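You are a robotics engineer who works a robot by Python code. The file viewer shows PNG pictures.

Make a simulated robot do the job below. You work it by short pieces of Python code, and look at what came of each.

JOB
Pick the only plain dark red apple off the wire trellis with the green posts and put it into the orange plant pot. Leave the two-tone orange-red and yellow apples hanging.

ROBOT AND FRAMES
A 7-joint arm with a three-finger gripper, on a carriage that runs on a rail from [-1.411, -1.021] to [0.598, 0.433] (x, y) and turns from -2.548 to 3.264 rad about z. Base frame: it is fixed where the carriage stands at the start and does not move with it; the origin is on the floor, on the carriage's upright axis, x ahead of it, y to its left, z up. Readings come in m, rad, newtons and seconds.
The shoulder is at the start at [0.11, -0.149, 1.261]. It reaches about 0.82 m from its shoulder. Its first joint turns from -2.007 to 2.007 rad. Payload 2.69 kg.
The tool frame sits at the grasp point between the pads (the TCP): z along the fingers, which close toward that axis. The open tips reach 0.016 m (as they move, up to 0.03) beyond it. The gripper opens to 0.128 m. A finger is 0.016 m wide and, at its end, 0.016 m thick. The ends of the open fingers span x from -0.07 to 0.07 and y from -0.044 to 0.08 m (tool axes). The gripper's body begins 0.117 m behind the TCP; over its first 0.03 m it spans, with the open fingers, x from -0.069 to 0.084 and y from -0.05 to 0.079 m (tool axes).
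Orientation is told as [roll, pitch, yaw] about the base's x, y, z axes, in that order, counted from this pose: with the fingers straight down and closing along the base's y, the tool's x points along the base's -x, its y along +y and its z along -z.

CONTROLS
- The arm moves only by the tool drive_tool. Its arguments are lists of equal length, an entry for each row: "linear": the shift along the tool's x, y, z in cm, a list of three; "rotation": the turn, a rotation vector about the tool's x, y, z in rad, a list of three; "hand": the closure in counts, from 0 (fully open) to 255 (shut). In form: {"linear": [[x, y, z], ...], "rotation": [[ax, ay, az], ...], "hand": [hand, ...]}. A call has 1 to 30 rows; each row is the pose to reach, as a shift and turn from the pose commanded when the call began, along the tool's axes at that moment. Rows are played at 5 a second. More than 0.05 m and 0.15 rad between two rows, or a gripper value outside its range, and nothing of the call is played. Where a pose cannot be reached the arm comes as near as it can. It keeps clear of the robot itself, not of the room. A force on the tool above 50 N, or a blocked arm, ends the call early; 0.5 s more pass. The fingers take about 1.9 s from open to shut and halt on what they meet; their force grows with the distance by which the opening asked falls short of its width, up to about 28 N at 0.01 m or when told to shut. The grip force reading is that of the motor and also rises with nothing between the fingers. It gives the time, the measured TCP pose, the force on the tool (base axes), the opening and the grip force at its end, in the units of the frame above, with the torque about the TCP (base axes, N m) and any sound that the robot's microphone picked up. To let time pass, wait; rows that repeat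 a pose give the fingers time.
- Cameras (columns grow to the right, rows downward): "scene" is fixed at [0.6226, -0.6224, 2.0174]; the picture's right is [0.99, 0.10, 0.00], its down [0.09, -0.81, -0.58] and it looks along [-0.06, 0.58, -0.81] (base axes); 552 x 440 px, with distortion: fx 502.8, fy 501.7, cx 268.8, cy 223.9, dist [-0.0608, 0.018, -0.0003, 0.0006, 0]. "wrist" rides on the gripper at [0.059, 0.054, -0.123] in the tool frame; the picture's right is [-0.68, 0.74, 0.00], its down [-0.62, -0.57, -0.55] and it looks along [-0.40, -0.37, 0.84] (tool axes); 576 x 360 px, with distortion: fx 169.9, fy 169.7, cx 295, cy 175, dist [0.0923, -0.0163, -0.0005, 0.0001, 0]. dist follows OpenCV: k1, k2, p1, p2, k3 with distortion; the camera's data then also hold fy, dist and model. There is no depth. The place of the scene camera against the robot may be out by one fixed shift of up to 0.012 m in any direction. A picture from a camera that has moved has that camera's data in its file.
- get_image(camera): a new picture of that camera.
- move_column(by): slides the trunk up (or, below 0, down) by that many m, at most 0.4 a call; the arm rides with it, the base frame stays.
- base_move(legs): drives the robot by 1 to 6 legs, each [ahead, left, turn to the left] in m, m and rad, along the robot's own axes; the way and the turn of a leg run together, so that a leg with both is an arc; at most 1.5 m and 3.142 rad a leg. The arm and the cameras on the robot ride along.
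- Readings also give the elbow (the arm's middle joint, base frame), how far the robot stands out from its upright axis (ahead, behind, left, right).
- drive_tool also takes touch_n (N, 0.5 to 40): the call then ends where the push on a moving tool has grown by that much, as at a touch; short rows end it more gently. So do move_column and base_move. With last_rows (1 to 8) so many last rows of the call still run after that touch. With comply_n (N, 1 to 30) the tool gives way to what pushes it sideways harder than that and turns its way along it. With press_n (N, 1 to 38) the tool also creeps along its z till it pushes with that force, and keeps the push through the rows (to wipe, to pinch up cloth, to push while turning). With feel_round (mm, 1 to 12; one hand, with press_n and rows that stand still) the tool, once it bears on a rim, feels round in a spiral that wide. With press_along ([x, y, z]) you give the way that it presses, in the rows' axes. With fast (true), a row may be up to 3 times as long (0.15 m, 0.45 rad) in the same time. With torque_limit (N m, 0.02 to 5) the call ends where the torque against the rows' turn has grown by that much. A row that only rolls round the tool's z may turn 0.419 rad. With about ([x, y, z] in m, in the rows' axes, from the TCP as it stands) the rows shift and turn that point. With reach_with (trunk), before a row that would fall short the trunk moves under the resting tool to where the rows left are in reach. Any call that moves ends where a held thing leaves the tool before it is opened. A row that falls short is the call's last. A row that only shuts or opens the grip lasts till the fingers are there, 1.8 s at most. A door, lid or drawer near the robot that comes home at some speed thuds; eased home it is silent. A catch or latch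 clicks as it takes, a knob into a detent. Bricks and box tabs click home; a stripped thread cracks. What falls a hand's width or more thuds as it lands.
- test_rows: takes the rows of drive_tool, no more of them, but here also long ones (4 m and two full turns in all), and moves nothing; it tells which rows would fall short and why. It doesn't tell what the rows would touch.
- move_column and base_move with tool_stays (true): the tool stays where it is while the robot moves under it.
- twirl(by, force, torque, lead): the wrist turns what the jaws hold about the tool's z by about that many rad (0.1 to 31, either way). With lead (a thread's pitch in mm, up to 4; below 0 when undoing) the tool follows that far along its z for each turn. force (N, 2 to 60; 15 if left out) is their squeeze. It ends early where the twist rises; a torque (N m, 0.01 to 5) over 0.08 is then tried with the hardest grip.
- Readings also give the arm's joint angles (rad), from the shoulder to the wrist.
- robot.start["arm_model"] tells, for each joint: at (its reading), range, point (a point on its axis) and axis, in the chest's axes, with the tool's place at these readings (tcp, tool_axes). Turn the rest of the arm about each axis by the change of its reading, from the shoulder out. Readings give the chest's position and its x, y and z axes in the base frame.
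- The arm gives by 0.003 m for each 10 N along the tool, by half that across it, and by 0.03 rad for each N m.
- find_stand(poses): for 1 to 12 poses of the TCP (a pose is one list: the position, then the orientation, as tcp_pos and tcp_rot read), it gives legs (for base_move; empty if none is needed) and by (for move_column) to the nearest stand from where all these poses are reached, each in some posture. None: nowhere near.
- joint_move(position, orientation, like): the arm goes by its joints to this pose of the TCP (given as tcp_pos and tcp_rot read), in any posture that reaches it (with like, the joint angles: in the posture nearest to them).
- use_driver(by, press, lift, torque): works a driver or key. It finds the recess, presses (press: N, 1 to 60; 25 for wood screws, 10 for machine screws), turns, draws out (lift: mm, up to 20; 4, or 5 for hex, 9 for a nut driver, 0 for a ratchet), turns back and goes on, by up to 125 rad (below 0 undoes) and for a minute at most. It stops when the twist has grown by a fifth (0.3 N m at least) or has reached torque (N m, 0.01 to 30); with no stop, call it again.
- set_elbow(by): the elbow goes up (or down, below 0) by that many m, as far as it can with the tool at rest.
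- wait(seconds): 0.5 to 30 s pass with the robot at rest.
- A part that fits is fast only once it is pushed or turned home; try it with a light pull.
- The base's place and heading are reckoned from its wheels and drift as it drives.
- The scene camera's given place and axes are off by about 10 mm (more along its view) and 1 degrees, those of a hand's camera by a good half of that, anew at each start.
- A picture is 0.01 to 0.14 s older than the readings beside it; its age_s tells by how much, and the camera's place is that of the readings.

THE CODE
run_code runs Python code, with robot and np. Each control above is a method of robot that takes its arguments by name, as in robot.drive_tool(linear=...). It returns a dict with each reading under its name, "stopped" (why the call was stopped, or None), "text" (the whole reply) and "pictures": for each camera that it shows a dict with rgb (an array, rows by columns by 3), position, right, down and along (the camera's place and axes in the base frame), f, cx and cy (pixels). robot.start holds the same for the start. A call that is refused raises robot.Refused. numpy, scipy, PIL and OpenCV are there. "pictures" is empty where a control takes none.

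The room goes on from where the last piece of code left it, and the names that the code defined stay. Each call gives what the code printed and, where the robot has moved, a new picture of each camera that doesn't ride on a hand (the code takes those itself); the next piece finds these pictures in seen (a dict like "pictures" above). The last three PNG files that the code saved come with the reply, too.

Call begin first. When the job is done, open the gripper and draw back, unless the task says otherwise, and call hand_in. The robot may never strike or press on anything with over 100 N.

Request:
begin()

```text
The code runs in /workdir/runs/start0.
time: 0.0
tcp_pos: [0.2961, -0.3089, 1.4204]
tcp_rot: [0.0, -0.003, 0.0]
force: [-0.2, -0.1, 0.0]
moment: [0.0, 0.0, -0.02]
grip_width: 0.1282
finger_force: 0.1
joint angles: [1.25, -0.538, 0.058, 1.056, -1.185, 2.744, -1.897]
elbow: [0.1477, -0.1832, 1.5643]
trunk travel left (down, up): [-0.898, 0.092]
robot x, y, heading: [-0.0011, 0.0015, -0.004]
stands out: [0.839, 1.653, 0.654, 1.243]
chest position: [-0.0008, -0.0007, 1.2813]
chest axes: [[1.0, 0.0, 0.0], [0.0, 1.0, 0.0], [0.0, 0.0, 1.0]]
at 0 s; pictures: scene
```

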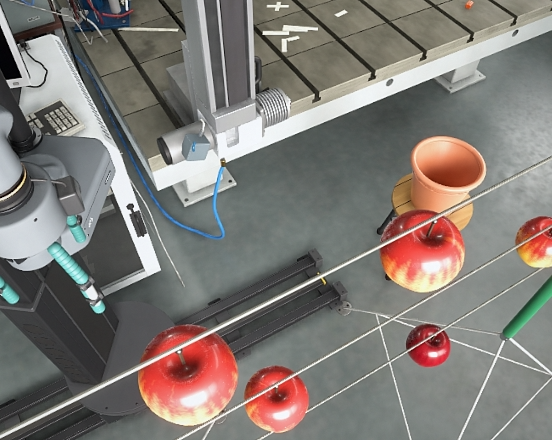

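```python
import numpy as np, cv2, json
from PIL import Image
s=robot.start
for k,v in s.items():
    if k not in('pictures',): print(k, v)
for k,p in s['pictures'].items():
    print(k,{a:b for a,b in p.items() if a!='rgb'})
r=robot.get_image(camera='wrist')
p=r['pictures']['wrist']
print({a:b for a,b in p.items() if a!='rgb'})
Image.fromarray(p['rgb']).resize((1152,720),Image.LANCZOS).save('w.png')
Image.fromarray(s['pictures']['scene']['rgb']).resize((1380,1100),Image.LANCZOS).save('s.png')
```

```text
stopped None
text time: 0.0
tcp_pos: [0.2961, -0.3089, 1.4204]
tcp_rot: [0.0, -0.003, 0.0]
force: [-0.2, -0.1, 0.0]
moment: [0.0, 0.0, -0.02]
grip_width: 0.1282
finger_force: 0.1
joint angles: [1.25, -0.538, 0.058, 1.056, -1.185, 2.744, -1.897]
elbow: [0.1477, -0.1832, 1.5643]
trunk travel left (down, up): [-0.898, 0.092]
robot x, y, heading: [-0.0011, 0.0015, -0.004]
stands out: [0.839, 1.653, 0.654, 1.243]
chest position: [-0.0008, -0.0007, 1.2813]
chest axes: [[1.0, 0.0, 0.0], [0.0, 1.0, 0.0], [0.0, 0.0, 1.0]]
time 0.0
tcp_pos [0.2961, -0.3089, 1.4204]
tcp_rot [0.0, -0.003, 0.0]
force [-0.2, -0.1, 0.0]
moment [0.0, 0.0, -0.02]
grip_width 0.1282
finger_force 0.1
joint angles [1.25, -0.538, 0.058, 1.056, -1.185, 2.744, -1.897]
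elbow [0.1477, -0.1832, 1.5643]
trunk travel left (down, up) [-0.898, 0.092]
robot x, y, heading [-0.0011, 0.0015, -0.004]
stands out [0.839, 1.653, 0.654, 1.243]
chest position [-0.0008, -0.0007, 1.2813]
chest axes [[1.0, 0.0, 0.0], [0.0, 1.0, 0.0], [0.0, 0.0, 1.0]]
arm_model {'at': [1.24931, -0.53704, 0.05672, 1.05558, -1.18595, 2.74418, -1.89805], 'range': [[-1.95477, 1.95477], [-2.35619, 2.35619], [-0.31416, 2.70526], [0.03491, 2.56563], [-2.86234, 2.86234], [-2.86234, 2.86234], [-3.00197, 3.00197]], 'point': [[0.06, 0.0, -0.1], [0.1096, -0.149, -0.02], [0.1096, -0.149, 0.0], [0.1485, -0.1825, 0.2848], [0.1874, -0.2161, 0.3492], [0.2949, -0.309, 0.4194], [0.2951, -0.3089, 0.3494]], 'axis': [[0.0, 0.0, -1.0], [0.0, 0.0, -1.0], [0.6535, 0.7569, 0.0], [0.6535, 0.7569, 0.0], [0.6788, -0.586, 0.4425], [0.8208, -0.2791, -0.4984], [0.0024, 0.0005, -1.0]], 'slides': [False, False, False, False, False, False, False], 'tcp': [0.2956, -0.3088, 0.1394], 'tool_axes': [[-1.0, 0.0014, -0.0024], [0.0014, 1.0, 0.0005], [0.0024, 0.0005, -1.0]]}
scene {'position': array([ 0.6226, -0.6224,  2.0174]), 'right': array([0.9945, 0.1047, 0.    ]), 'down': array([ 0.085 , -0.8074, -0.5838]), 'along': array([-0.0611,  0.5806, -0.8119]), 'f': 502.8, 'cx': 268.8, 'cy': 223.9, 'fy': 501.7, 'dist': array([-0.0608,  0.018 , -0.0003,  0.0006,  0.    ]), 'model': 'radial', 'age_s': 0.069}
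wrist {'position': array([ 0.2357, -0.2546,  1.5446]), 'right': array([0.6769, 0.736 , 0.0014]), 'down': array([ 0.6148, -0.5663,  0.549 ]), 'along': array([ 0.4049, -0.3707, -0.8358]), 'f': 169.9, 'cx': 295.0, 'cy': 175.0, 'fy': 169.7, 'dist': array([ 0.0923, -0.0163, -0.0005,  0.0001,  0.    ]), 'model': 'radial', 'age_s': 0.035}
{'position': array([ 0.2357, -0.2546,  1.5446]), 'right': array([0.6769, 0.736 , 0.0014]), 'down': array([ 0.6148, -0.5663,  0.549 ]), 'along': array([ 0.4049, -0.3707, -0.8358]), 'f': 169.9, 'cx': 295.0, 'cy': 175.0, 'fy': 169.7, 'dist': array([ 0.0923, -0.0163, -0.0005,  0.0001,  0.    ]), 'model': 'radial', 'age_s': 0.035}
at 0 s; pictures: w.png, s.png
```

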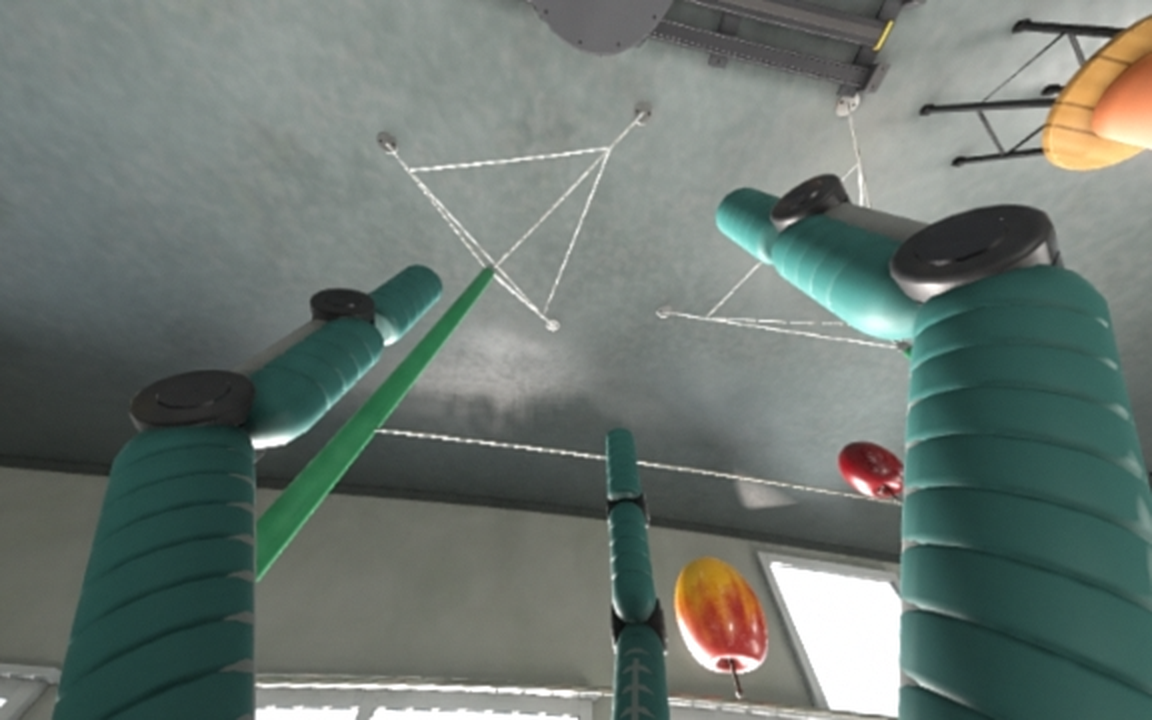

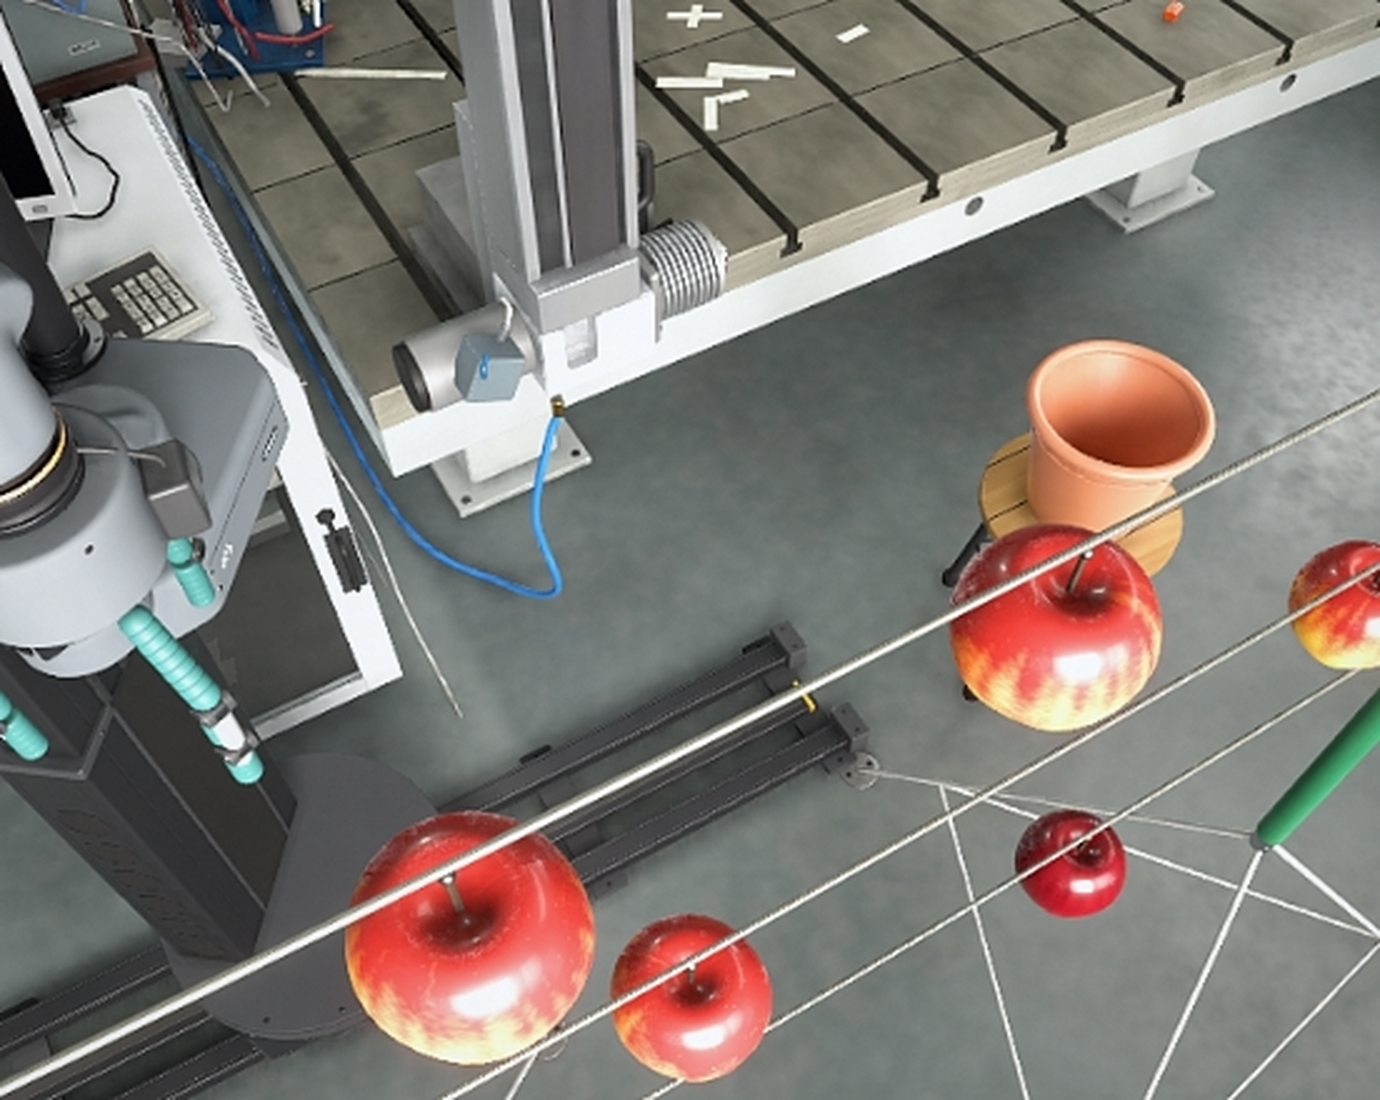

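```python
from scipy.spatial.transform import Rotation as Rot
def K(p): return np.array([[p['f'],0,p['cx']],[0,p['fy'],p['cy']],[0,0,1]])
def Rc(p): return np.array([p['right'],p['down'],p['along']]).T
def ray(p,uv):
    n=cv2.undistortPointsIter(np.array([[uv]],float),K(p),np.array(p['dist']),None,None,(cv2.TERM_CRITERIA_COUNT|cv2.TERM_CRITERIA_EPS,100,1e-9))[0,0]
    d=Rc(p)@np.array([n[0],n[1],1]); return np.array(p['position']),d/np.linalg.norm(d)
def proj(p,X):
    X=np.atleast_2d(np.array(X,float)); c=(X-p['position'])@Rc(p)
    return cv2.projectPoints(c,np.zeros(3),np.zeros(3),K(p),np.array(p['dist']))[0][:,0]
def tri(rs):
    A=np.zeros((3,3));b=np.zeros(3)
    for o,d in rs:
        M=np.eye(3)-np.outer(d,d);A+=M;b+=M@o
    X=np.linalg.solve(A,b)
    return X,[round(float(np.linalg.norm(np.cross(X-o,d))),4) for o,d in rs]
def atz(p,uv,z):
    o,d=ray(p,uv); return o+d*(z-o[2])/d[2]
S0=s['pictures']['scene'];W0=p
np.set_printoptions(precision=4,suppress=True)
X,e=tri([ray(S0,(428,345)),ray(W0,(435.5,235))]);print('dark',X,e, 'dia',44/502*((X-S0['position'])@S0['along']))
for n,uv in [('a',(276.5,399)),('b',(188,375))]:
    print(n,tri([ray(S0,uv),ray(W0,(360,308))]))
print('foot',atz(S0,(343,308),0),atz(W0,(424,52),0))
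print('post',tri([ray(S0,(505,336)),ray(W0,(452,174))]))
print('feet',atz(W0,(321,56),0),atz(W0,(193,71),0),atz(W0,(276,162),0),atz(W0,(331,157),0))
print('stool feet',atz(W0,(462,55),0),atz(W0,(478,81),0),atz(W0,(509,13),0),atz(W0,(523,46),0),atz(S0,(379,232),0),atz(S0,(387,278),0))
for z in (0.6,0.7,0.8,0.9,1.0): print(z,atz(S0,(448,163),z))
```

```text
dark [ 0.8678 -0.2507  1.1804] [0.0053, 0.0053] dia 0.07716462734925383
a (array([ 0.6145, -0.4376,  1.3971]), [0.0032, 0.0032])
b (array([ 0.5156, -0.4118,  1.4283]), [0.0226, 0.0226])
foot [0.8451 0.3981 0.    ] [0.8365 0.4266 0.    ]
post (array([1.2299, 0.0121, 0.6989]), [0.0092, 0.0092])
feet [ 0.3515 -0.1023  0.    ] [-0.2157 -0.8706  0.    ] [ 0.7324 -0.9752  0.    ] [ 1.0703 -0.524   0.    ]
stool feet [ 1.036   0.6019 -0.    ] [1.2926 0.6392 0.    ] [0.9982 0.8595 0.    ] [ 1.2593  0.8941 -0.    ] [1.0126 0.828  0.    ] [1.0439 0.5715 0.    ]
0.6 [1.1694 0.7499 0.6   ]
0.7 [1.1308 0.6531 0.7   ]
0.8 [1.0923 0.5563 0.8   ]
0.9 [1.0537 0.4595 0.9   ]
1.0 [1.0151 0.3627 1.    ]
at 0 s; pictures: none, as the robot has not moved
```

```python
U=np.array([2.009,1.454,0]);U/=np.linalg.norm(U);N=np.array([U[1],-U[0],0]);Z=np.array([0,0,1.])
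R0=np.diag([-1.,1,-1])
def rpy2R(r): return Rot.from_euler('xyz',r).as_matrix()@R0
def R2rpy(R): return Rot.from_matrix(R@R0.T).as_euler('xyz')
def unz(X): X=np.array(X); return np.array([X@U,X@N,X[2]])
def P(u,n,z): return u*U+n*N+z*Z
A=X.copy();print(unz(A))
Rg=np.array([np.cross(-Z,N),-Z,N]).T
print(Rg,R2rpy(Rg))
poses=[list(A-N*d+Z*h)+list(R2rpy(Rg)) for d,h in[(0.2,0),(0.1,0),(0,0),(0.05,-0.05),(0.2,-0.05)]]
print(robot.find_stand(poses=[[float(x) for x in q] for q in poses])['text'])
def rows_to(p0,R0_,p1,R1,n=None,ds=0.03,da=0.1):
    d=R0_.T@(np.array(p1)-p0); rv=Rot.from_matrix(R0_.T@R1).as_rotvec()
    if n is None: n=int(max(1,np.ceil(np.linalg.norm(d)/ds),np.ceil(np.linalg.norm(rv)/da)))
    return [list(map(float,d*100*(i+1)/n)) for i in range(n)],[list(map(float,rv*(i+1)/n)) for i in range(n)]
p0=np.array(s['tcp_pos']);Rn=rpy2R(s['tcp_rot'])
l,ro=rows_to(p0,Rn,P(0.3,0.5,1.2),Rg)
print(robot.test_rows(linear=l,rotation=ro,hand=[0]*len(l))['text'])
```

```text
[0.556  0.7119 1.1804]
[[-0.8101 -0.      0.5863]
 [-0.5863 -0.     -0.8101]
 [ 0.     -1.      0.    ]] [-1.5708  0.      0.6265]
legs: [[0.1761, 0.1274, 0.0]]
by: 0.0
every row is in reach
at 0 s; pictures: scene
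```

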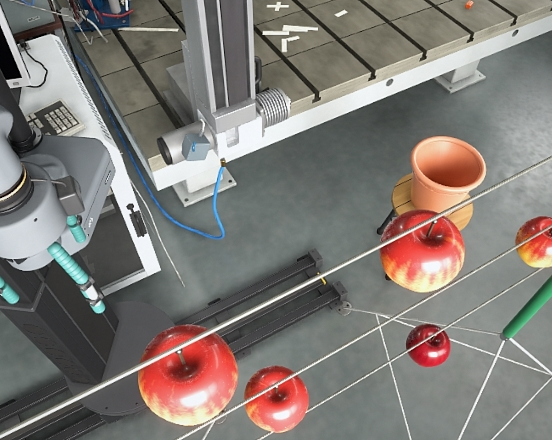

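```python
def show(r):
    print({k:r.get(k) for k in ('stopped','time','tcp_pos','tcp_rot','force','moment','grip_width','finger_force','joint angles','elbow','robot x, y, heading','chest position')}, 'unz',unz(r['tcp_pos']))
    for l in r['text'].split('\n'):
        if 'sound' in l.lower() or 'heard' in l.lower(): print(l)
def wr(name='w.png',sc=2):
    p=robot.get_image(camera='wrist')['pictures']['wrist']
    Image.fromarray(p['rgb']).resize((576*sc,360*sc),Image.LANCZOS).save(name); return p
r=robot.base_move(legs=[[0.25*U[0],0.25*U[1],0]]);print(r['text'])
W1=wr()
```

```text
time: 2.4
tcp_pos: [0.498, -0.1615, 1.4206]
tcp_rot: [0.0, -0.003, 0.0]
force: [0.1, -0.1, 0.7]
moment: [0.02, 0.0, 0.03]
grip_width: 0.1282
finger_force: 0.0
joint angles: [1.25, -0.538, 0.058, 1.056, -1.187, 2.744, -1.897]
elbow: [0.3523, -0.0361, 1.5672]
trunk travel left (down, up): [-0.898, 0.092]
robot x, y, heading: [0.2033, 0.1464, -0.002]
stands out: [0.636, 1.856, 0.507, 1.391]
chest position: [0.202, 0.1467, 1.2811]
chest axes: [[1.0, 0.0, 0.0003], [0.0, 1.0, 0.0003], [-0.0003, -0.0003, 1.0]]
at 2 s; pictures: scene, w.png
```

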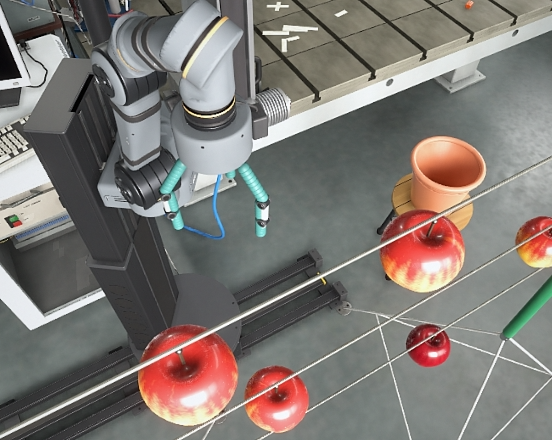

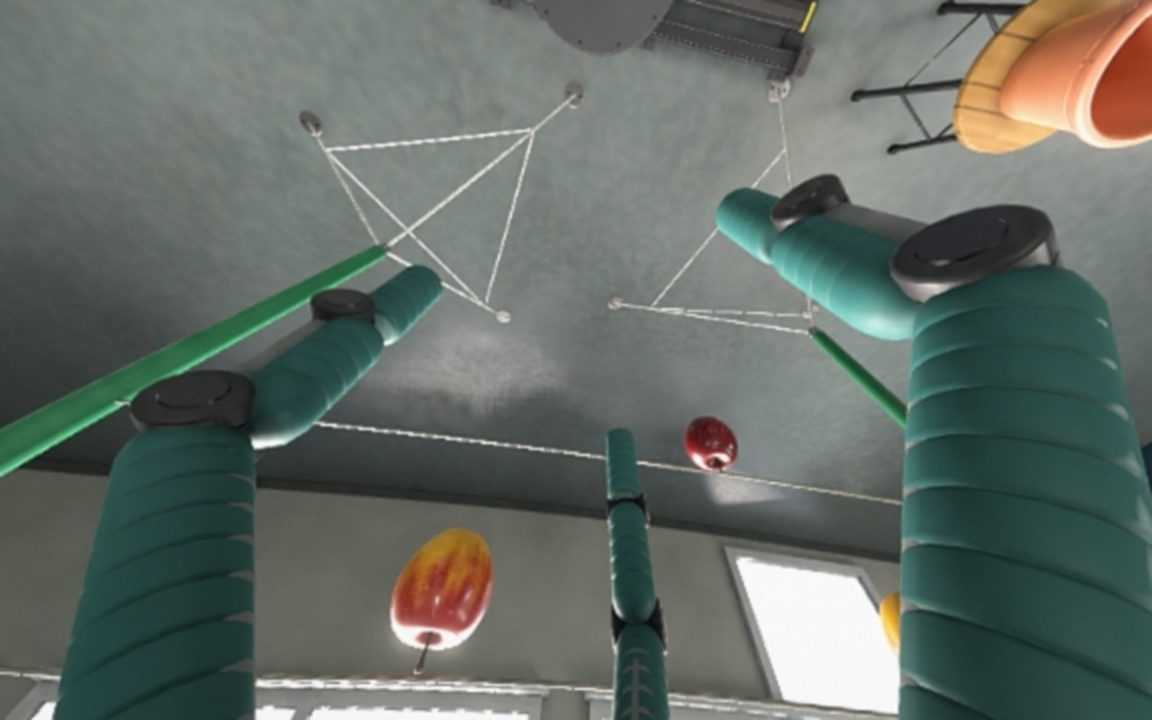

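```python
print(tri([ray(W0,(435.5,235)),ray(W1,(355.5,222))]),tri([ray(S0,(428,345)),ray(W0,(435.5,235)),ray(W1,(355.5,222))]))
cur=r;hand=0
def go(p1,R1=None,h=None,test=False,ds=0.025,da=0.08,n=None,**kw):
    global cur,hand
    p0=np.array(cur['tcp_pos']);Rn=rpy2R(cur['tcp_rot'])
    if R1 is None:R1=Rn
    if h is None:h=hand
    l,ro=rows_to(p0,Rn,p1,R1,n=n,ds=ds,da=da)
    if test:
        t=robot.test_rows(linear=l,rotation=ro,hand=[h]*len(l));print(t['text']);return t
    cur=robot.drive_tool(linear=l,rotation=ro,hand=[h]*len(l),**kw);hand=h;show(cur);return cur
t=go(P(0.556,0.5,1.18),Rg,test=True)
if 'every row' in t['text']:
    go(P(0.556,0.5,1.18),Rg)
    W2=wr()
```

```text
(array([ 0.862 , -0.2466,  1.1873]), [0.0006, 0.0006]) (array([ 0.8686, -0.2503,  1.1806]), [0.006, 0.0046, 0.0016])
every row is in reach
{'stopped': None, 'time': 7.1, 'tcp_pos': [0.7444, -0.0774, 1.1798], 'tcp_rot': [-1.569, -0.005, 0.621], 'force': [0.0, -0.7, -0.2], 'moment': [-0.01, -0.01, 0.02], 'grip_width': 0.1282, 'finger_force': 0.1, 'joint angles': [0.977, -1.497, 0.86, 2.328, -2.292, 1.916, 1.005], 'elbow': [0.5609, 0.1369, 1.4172], 'robot x, y, heading': [0.2035, 0.1465, -0.002], 'chest position': [0.2033, 0.1477, 1.2528]} unz [0.5577 0.4991 1.1798]
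at 7 s; pictures: scene, w.png
```

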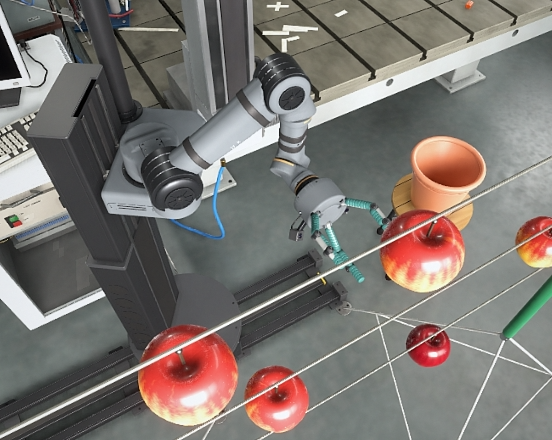

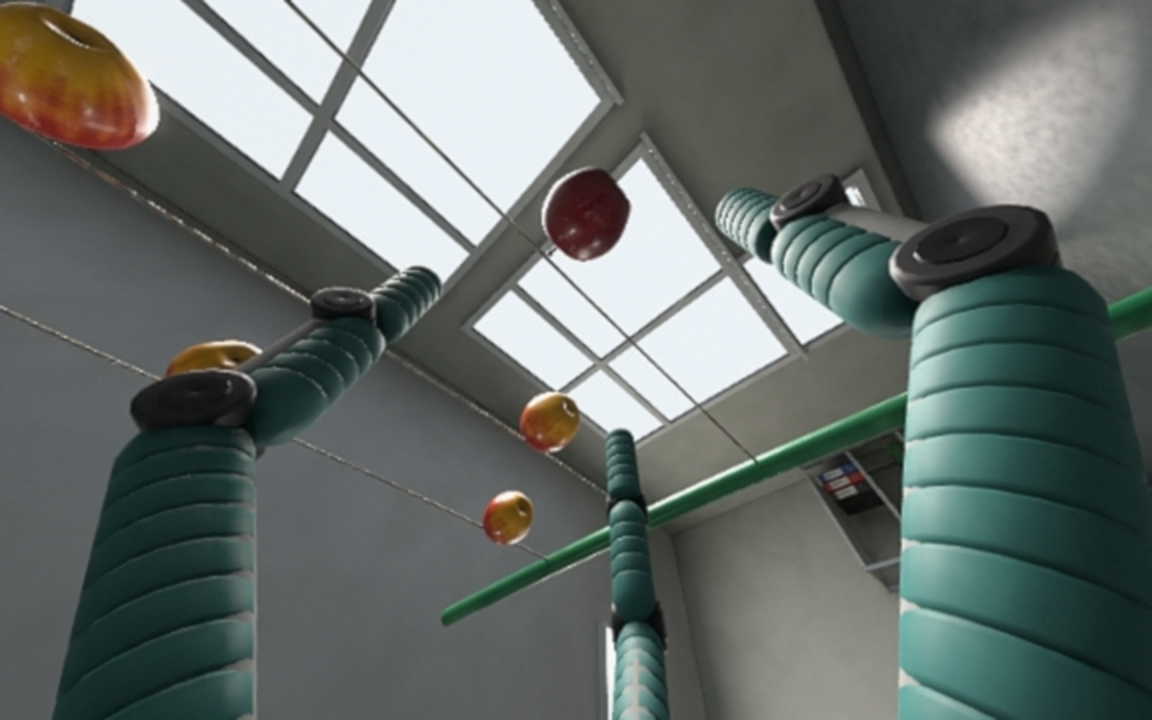

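```python
print(tri([ray(W0,(435.5,235)),ray(W1,(355.5,222)),ray(W2,(293,107))]))
def crop(p,c,w,name,sc=8,gain=1):
    im=Image.fromarray(np.clip(255*(p['rgb']/255.)**(1/gain),0,255).astype('uint8')).crop((c[0]-w,c[1]-w,c[0]+w,c[1]+w)).resize((2*w*sc,2*w*sc),Image.BICUBIC);im.save(name)
crop(W2,(290,110),45,'c2.png',gain=1.4)
go(P(0.556,0.60,1.18),Rg)
W3=wr()
```

```text
(array([ 0.8644, -0.2501,  1.1811]), [0.0054, 0.004, 0.0091])
{'stopped': None, 'time': 8.5, 'tcp_pos': [0.8032, -0.1606, 1.1798], 'tcp_rot': [-1.572, 0.009, 0.632], 'force': [-0.2, 0.5, 0.1], 'moment': [0.03, 0.05, 0.02], 'grip_width': 0.1282, 'finger_force': 0.1, 'joint angles': [1.079, -1.258, 0.89, 2.143, -2.606, 1.848, 0.881], 'elbow': [0.5782, 0.0535, 1.406], 'robot x, y, heading': [0.2035, 0.1465, -0.002], 'chest position': [0.2034, 0.1476, 1.2528]} unz [0.5565 0.601  1.1798]
at 8 s; pictures: scene, c2.png, w.png
```

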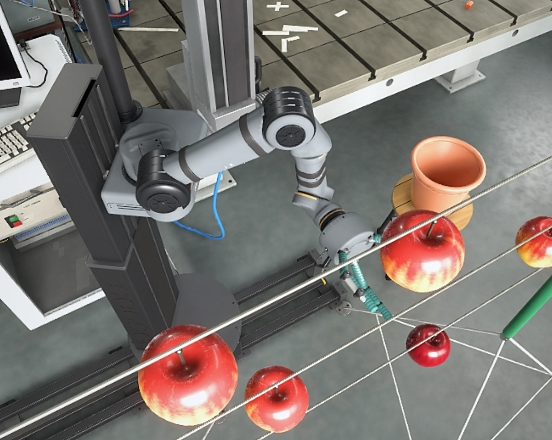

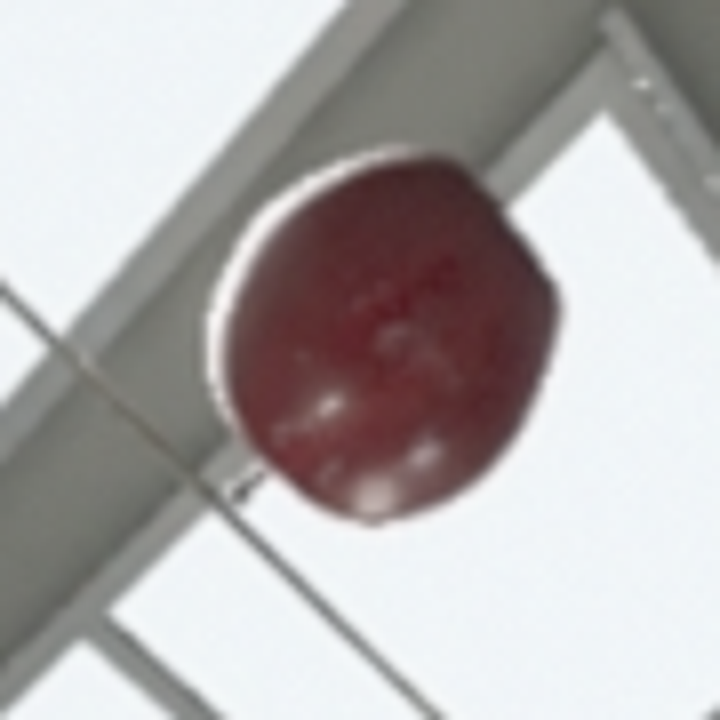

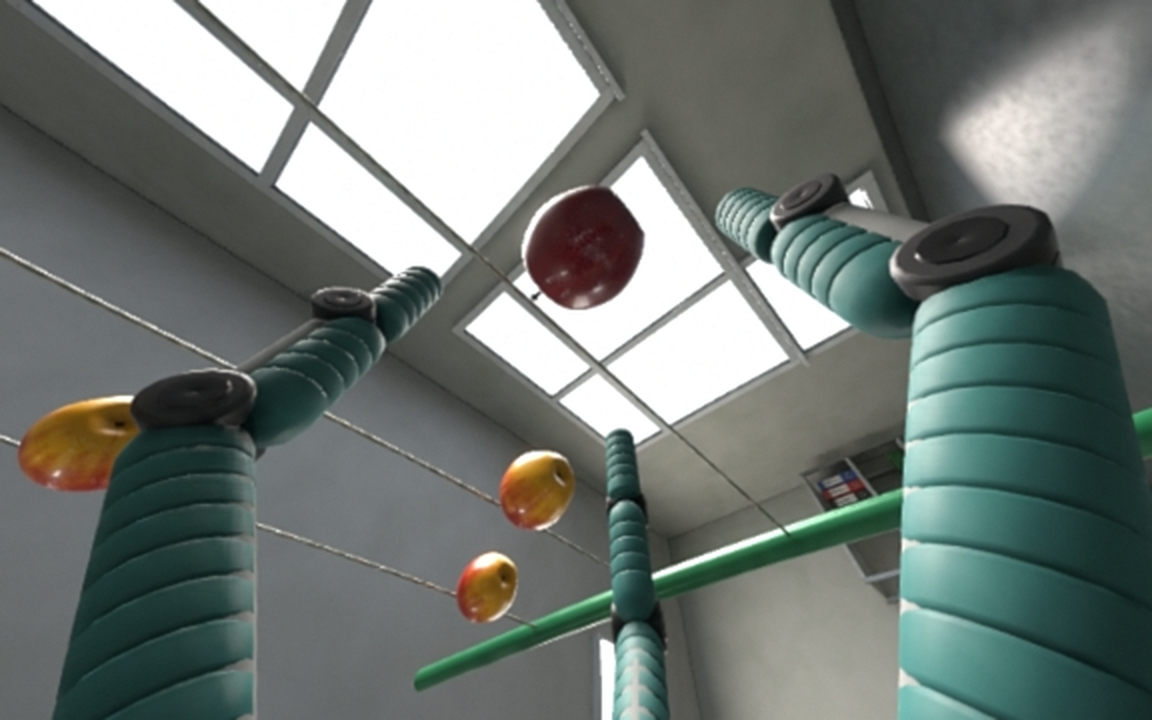

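```python
go(P(0.66,0.60,1.20),Rg)
W4=wr()
crop(W3,(290,125),45,'c3.png',gain=1.4)
```

```text
{'stopped': None, 'time': 9.9, 'tcp_pos': [0.8868, -0.0996, 1.201], 'tcp_rot': [-1.569, 0.001, 0.624], 'force': [0.4, 0.3, -0.7], 'moment': [0.02, -0.01, -0.01], 'grip_width': 0.1282, 'finger_force': 0.1, 'joint angles': [0.846, -1.115, 0.904, 1.85, -2.431, 1.726, 0.677], 'elbow': [0.6056, 0.0932, 1.4034], 'robot x, y, heading': [0.2035, 0.1465, -0.002], 'chest position': [0.2032, 0.1477, 1.2528]} unz [0.66   0.6006 1.201 ]
at 10 s; pictures: scene, w.png, c3.png
```

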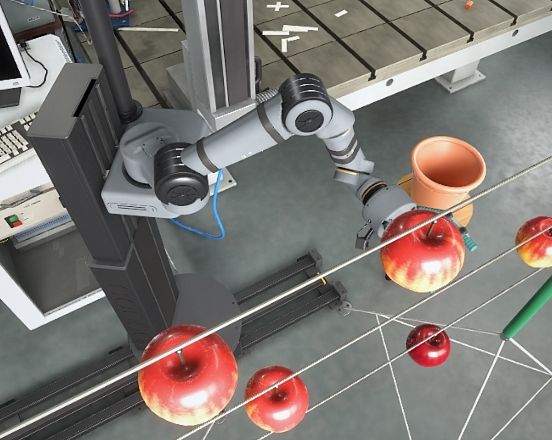

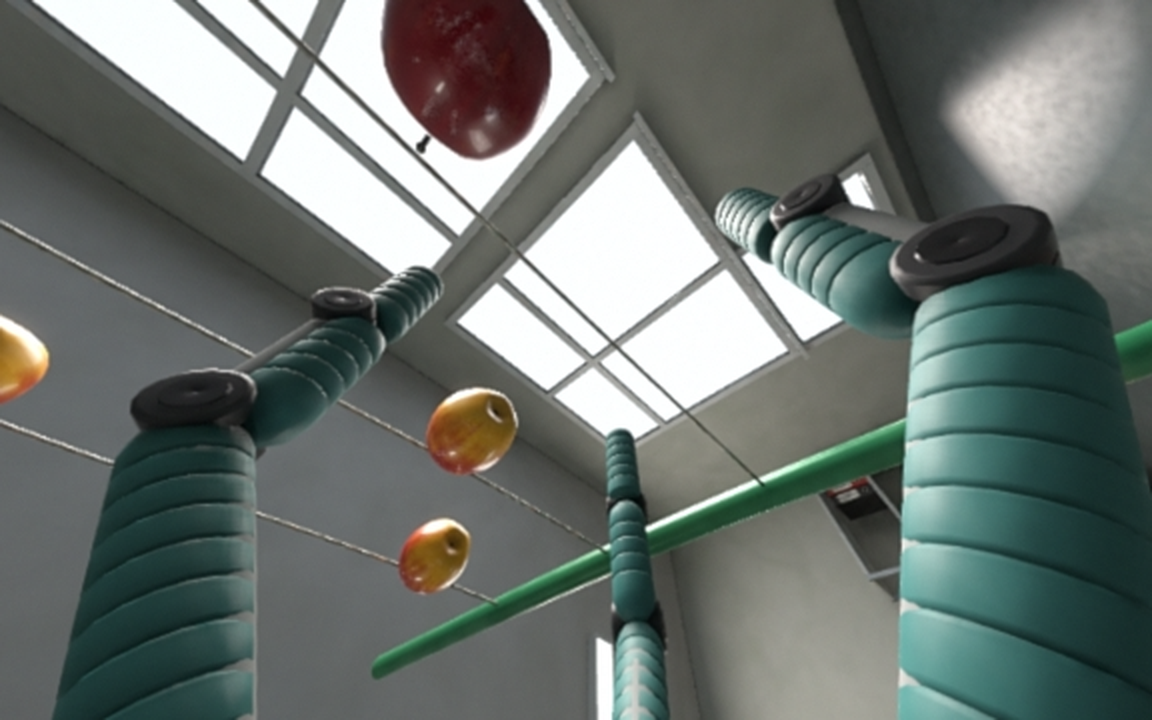

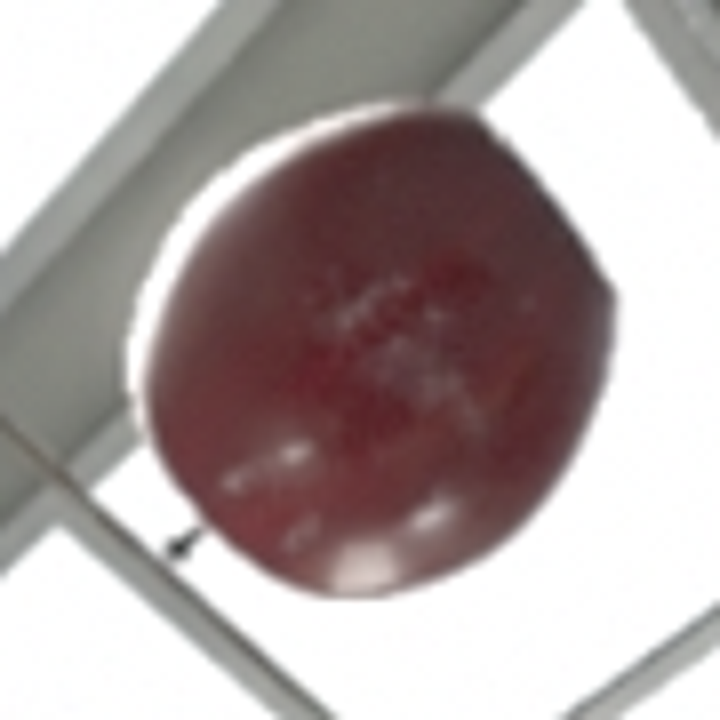

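```python
def c2(x,y,c,w=45,sc=8): return (c[0]-w+x/sc-0.5,c[1]-w+y/sc-0.5)
st,e=tri([ray(W2,c2(240,495,(290,110))),ray(W3,c2(178,550,(290,125))),ray(W4,(210,74.3))]);print('stem',unz(st),e)
def conefit(p,pts):
    D=np.array([ray(p,q)[1] for q in pts]); w=np.linalg.lstsq(D,np.ones(len(D)),rcond=None)[0]; c=1/np.linalg.norm(w); return (np.array(p['position']),w*c),np.arccos(c)
a2=conefit(W2,[c2(*q,(290,110)) for q in [(205,350),(250,220),(330,165),(430,152),(510,215),(563,310),(530,420),(460,495),(375,524),(270,475)]])
a3=conefit(W3,[c2(*q,(290,125)) for q in [(125,370),(180,210),(300,122),(440,100),(550,195),(618,310),(580,450),(490,555),(350,600),(205,525)]])
a4=conefit(W4,[(x/2-.5,y/2-.5) for x,y in [(385,0),(382,50),(398,100),(430,137),(480,159),(525,135),(551,70),(545,35),(525,0)]])
C,e=tri([a2[0],a3[0],a4[0]]);print('centre',unz(C),e)
for a in(a2,a3,a4):print(np.linalg.norm(C-a[0][0])*np.sin(a[1])*2)
for pt in [(125,370),(530,520),(545,200),(205,525)]:
    o,d=ray(W3,c2(*pt,(290,125)));t=(C-o)@d;print(unz(o+t*d))
```

```text
stem [0.5465 0.7056 1.2262] [0.0015, 0.0009, 0.001]
centre [0.5452 0.7047 1.177 ] [0.0012, 0.0011, 0.0002]
0.07656697357972764
0.07678482200883864
0.07673499404497204
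[0.5172 0.6969 1.2061]
[0.5788 0.6925 1.1732]
[0.5447 0.7069 1.1412]
[0.5424 0.6905 1.2134]
at 10 s; pictures: none, as the robot has not moved
```

```python
go(P(0.545,0.60,1.176),Rg)
go(P(0.545,0.66,1.176),Rg,touch_n=4)
W5=wr('w5.png')
print(proj(W5,C)*2)
```

```text
{'stopped': None, 'time': 11.3, 'tcp_pos': [0.7926, -0.166, 1.1751], 'tcp_rot': [-1.569, -0.003, 0.63], 'force': [-0.5, -0.1, -0.4], 'moment': [0.01, -0.01, 0.06], 'grip_width': 0.1282, 'finger_force': 0.0, 'joint angles': [1.093, -1.267, 0.899, 2.182, -2.621, 1.871, 0.922], 'elbow': [0.5796, 0.0526, 1.4069], 'robot x, y, heading': [0.2034, 0.1465, -0.002], 'chest position': [0.203, 0.1476, 1.2528]} unz [0.5448 0.5992 1.1751]
{'stopped': None, 'time': 14.1, 'tcp_pos': [0.8295, -0.2163, 1.1761], 'tcp_rot': [-1.568, -0.002, 0.627], 'force': [0.3, 0.4, -0.1], 'moment': [0.0, 0.02, 0.01], 'grip_width': 0.1282, 'finger_force': 0.2, 'joint angles': [1.112, -1.122, 0.927, 2.014, -2.716, 1.749, 0.867], 'elbow': [0.5818, 0.008, 1.3971], 'robot x, y, heading': [0.2035, 0.1465, -0.002], 'chest position': [0.2032, 0.1476, 1.2528]} unz [0.5452 0.6616 1.1761]
[[590.7472 306.5139]]
at 14 s; pictures: scene, w5.png
```

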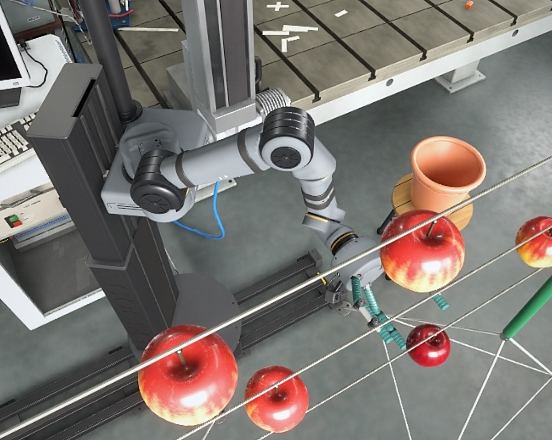

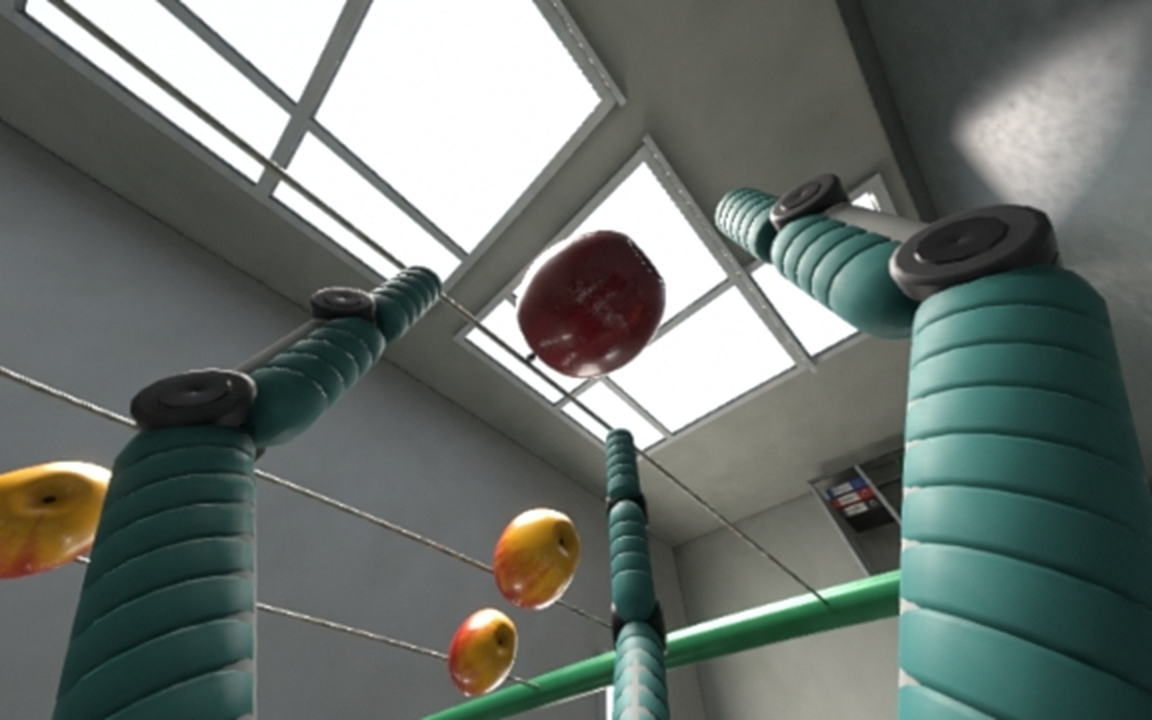

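```python
Rn=rpy2R(cur['tcp_rot']);p0=np.array(cur['tcp_pos'])
for q in [(425,281),(736,206),(619,437)]:
    o,d=ray(W5,(q[0]/2-.5,q[1]/2-.5));o=Rn.T@(o-p0);d=Rn.T@d
    print(o+d*(0.008-o[2])/d[2])
go(P(0.545,0.708,1.176),Rg,touch_n=3)
W6=wr('w6.png')
```

```text
[ 0.0656 -0.0309  0.008 ]
[0.0072 0.0741 0.008 ]
[-0.0554 -0.0314  0.008 ]
{'stopped': None, 'time': 16.4, 'tcp_pos': [0.856, -0.2544, 1.1753], 'tcp_rot': [-1.577, 0.002, 0.626], 'force': [-0.5, 0.4, 0.4], 'moment': [0.01, -0.01, -0.01], 'grip_width': 0.1282, 'finger_force': 0.0, 'joint angles': [1.11, -1.014, 0.974, 1.868, -2.77, 1.651, 0.843], 'elbow': [0.5898, -0.0178, 1.3885], 'robot x, y, heading': [0.2035, 0.1465, -0.002], 'chest position': [0.2033, 0.1476, 1.2528]} unz [0.5443 0.708  1.1753]
at 16 s; pictures: scene, w6.png
```

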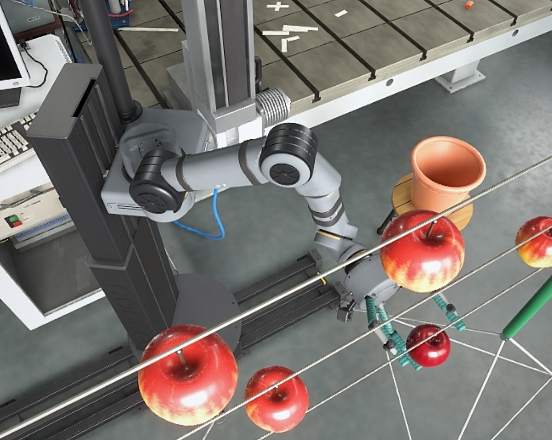

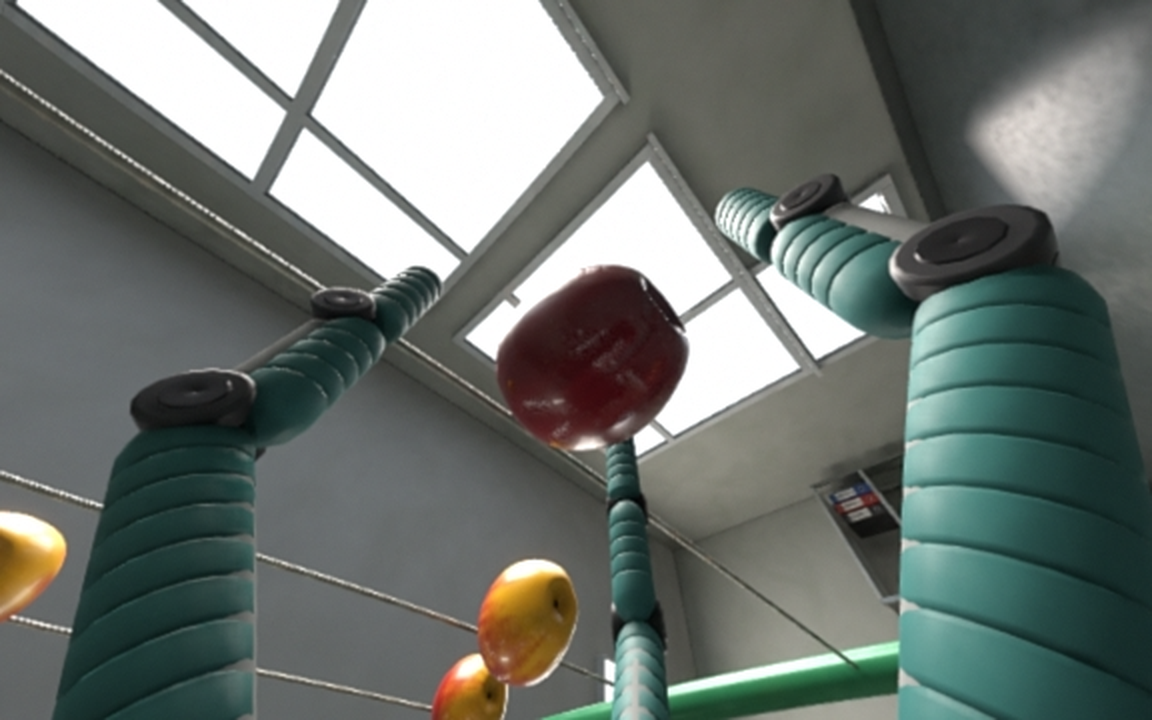

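```python
S=seen['scene'];Rn=rpy2R(cur['tcp_rot']);p0=np.array(cur['tcp_pos'])
for t in [(0.062,-0.036,0.012),(-0.062,-0.036,0.012),(0,0.072,0.012),(0,0,0)]:
    q=proj(S,p0+Rn@np.array(t))[0];print(t,q,(q-np.array([425-55,335-55])+.5)*8)
print(proj(S,C))
crop(S,(425,335),55,'cs.png')
a6=conefit(W6,[(x/2-.5,y/2-.5) for x,y in [(497,365),(520,317),(580,270),(620,265),(660,295),(689,345),(670,400),(630,438),(575,450),(520,420)]])
d=0.0384/np.sin(a6[1]);c=a6[0][0]+a6[0][1]*d;print(Rn.T@(c-p0),unz(c))
```

```text
(0.062, -0.036, 0.012) [402.724  359.6967] [265.7921 641.5736]
(-0.062, -0.036, 0.012) [458.658  325.0887] [713.2643 364.7098]
(0, 0.072, 0.012) [416.2161 364.7682] [373.7288 682.1455]
(0, 0, 0) [421.6075 344.5893] [416.8597 520.7144]
[[421.0416 342.4652]]
[-0.0017 -0.0033 -0.001 ] [0.546  0.707  1.1786]
at 16 s; pictures: cs.png
```

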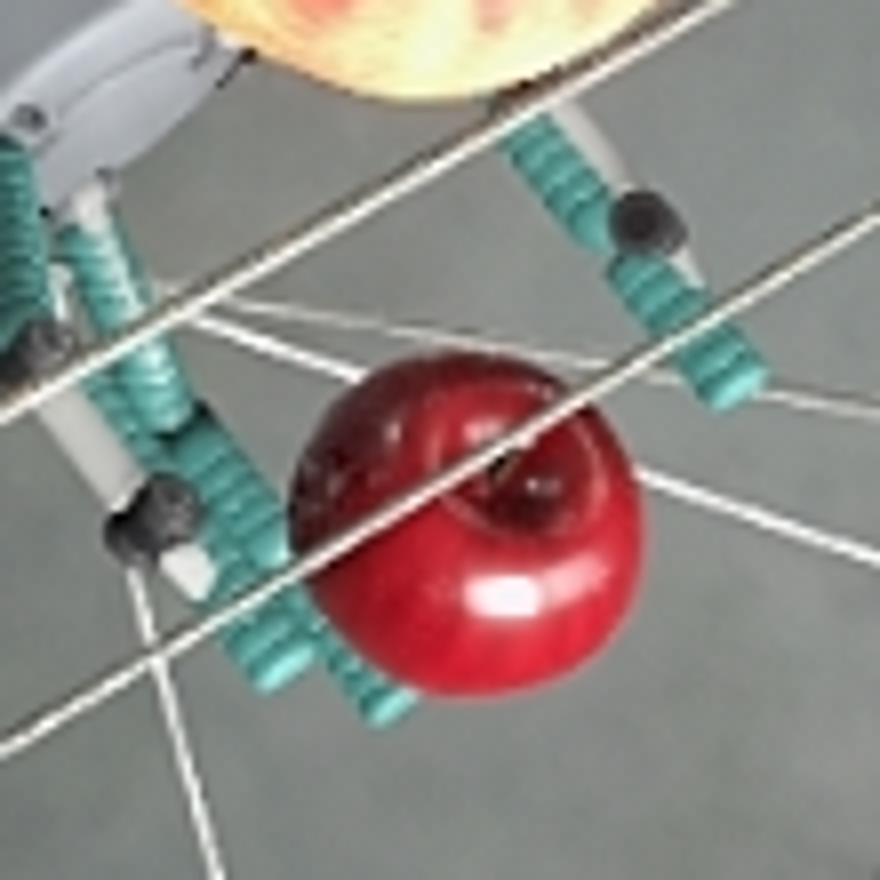

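```python
go(P(0.5505,0.710,1.178),Rg,touch_n=3)
def grip(h,n=2):
    global cur,hand
    cur=robot.drive_tool(linear=[[0,0,0]]*n,rotation=[[0,0,0]]*n,hand=[h]*n);hand=h
    print(h,cur['stopped'],cur['grip_width'],cur['finger_force'],unz(cur['force']),cur['moment']);return cur
grip(50);grip(80)
W7=wr('w7.png')
```

```text
{'stopped': None, 'time': 17.1, 'tcp_pos': [0.8623, -0.2524, 1.18], 'tcp_rot': [-1.57, -0.001, 0.624], 'force': [-0.3, 0.7, 0.6], 'moment': [0.01, -0.03, -0.02], 'grip_width': 0.1282, 'finger_force': 0.1, 'joint angles': [1.094, -1.002, 0.963, 1.854, -2.747, 1.623, 0.84], 'elbow': [0.5889, -0.0135, 1.3861], 'robot x, y, heading': [0.2035, 0.1465, -0.002], 'chest position': [0.2034, 0.1477, 1.2528]} unz [0.5506 0.71   1.18  ]
50 None 0.1028 0.0 [ 0.7344 -0.3325  0.6   ] [0.0, 0.0, -0.01]
80 None 0.0881 0.0 [-0.7206 -0.0277 -0.7   ] [-0.01, 0.01, -0.03]
at 19 s; pictures: scene, w7.png
```

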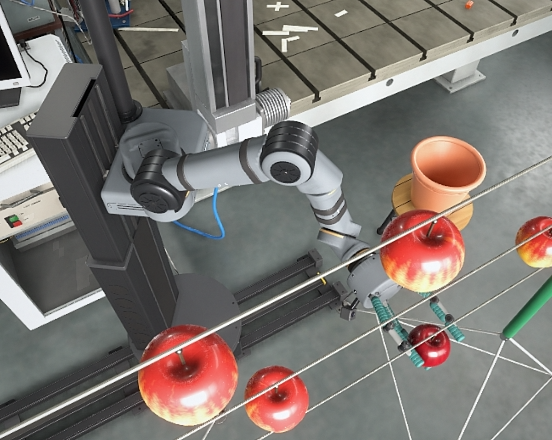

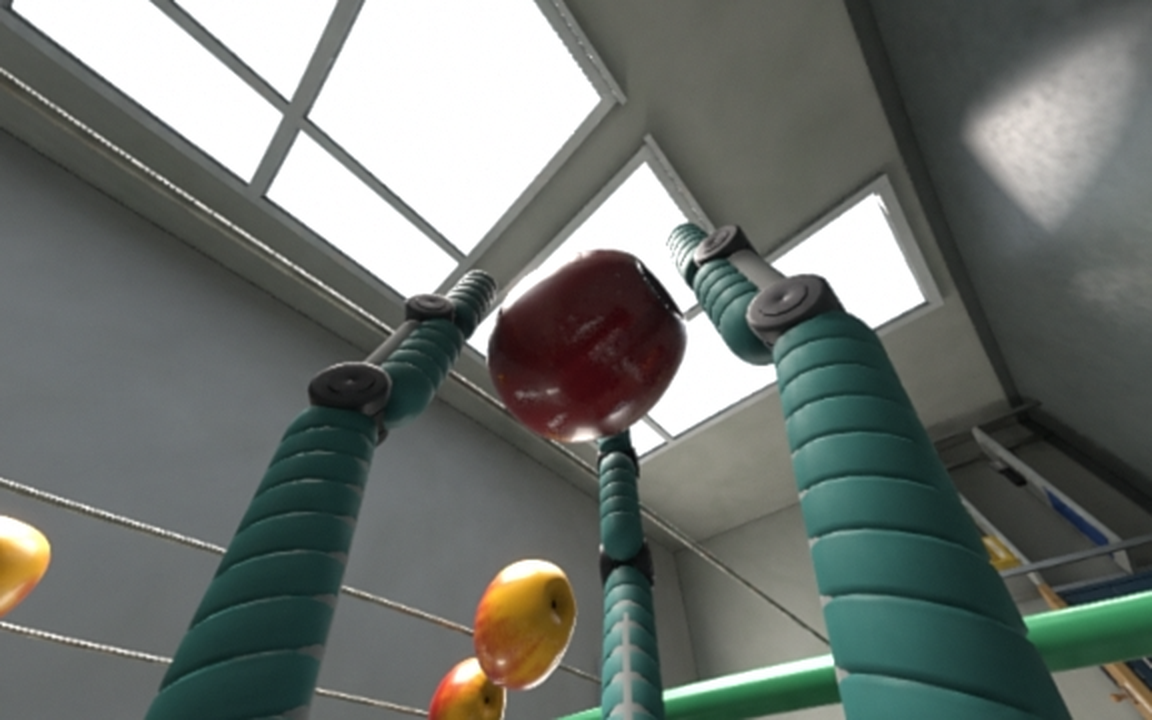

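```python
grip(92);grip(100);grip(108)
W8=wr('w8.png')
```

```text
92 None 0.082 0.0 [ 0.4999 -0.0085 -1.    ] [0.05, 0.01, 0.01]
100 None 0.0787 1.2 [-0.1034 -0.1983 -0.1   ] [-0.02, 0.02, -0.01]
108 None 0.0773 10.1 [0.0671 0.4189 0.    ] [0.05, -0.02, -0.01]
at 21 s; pictures: scene, w8.png
```

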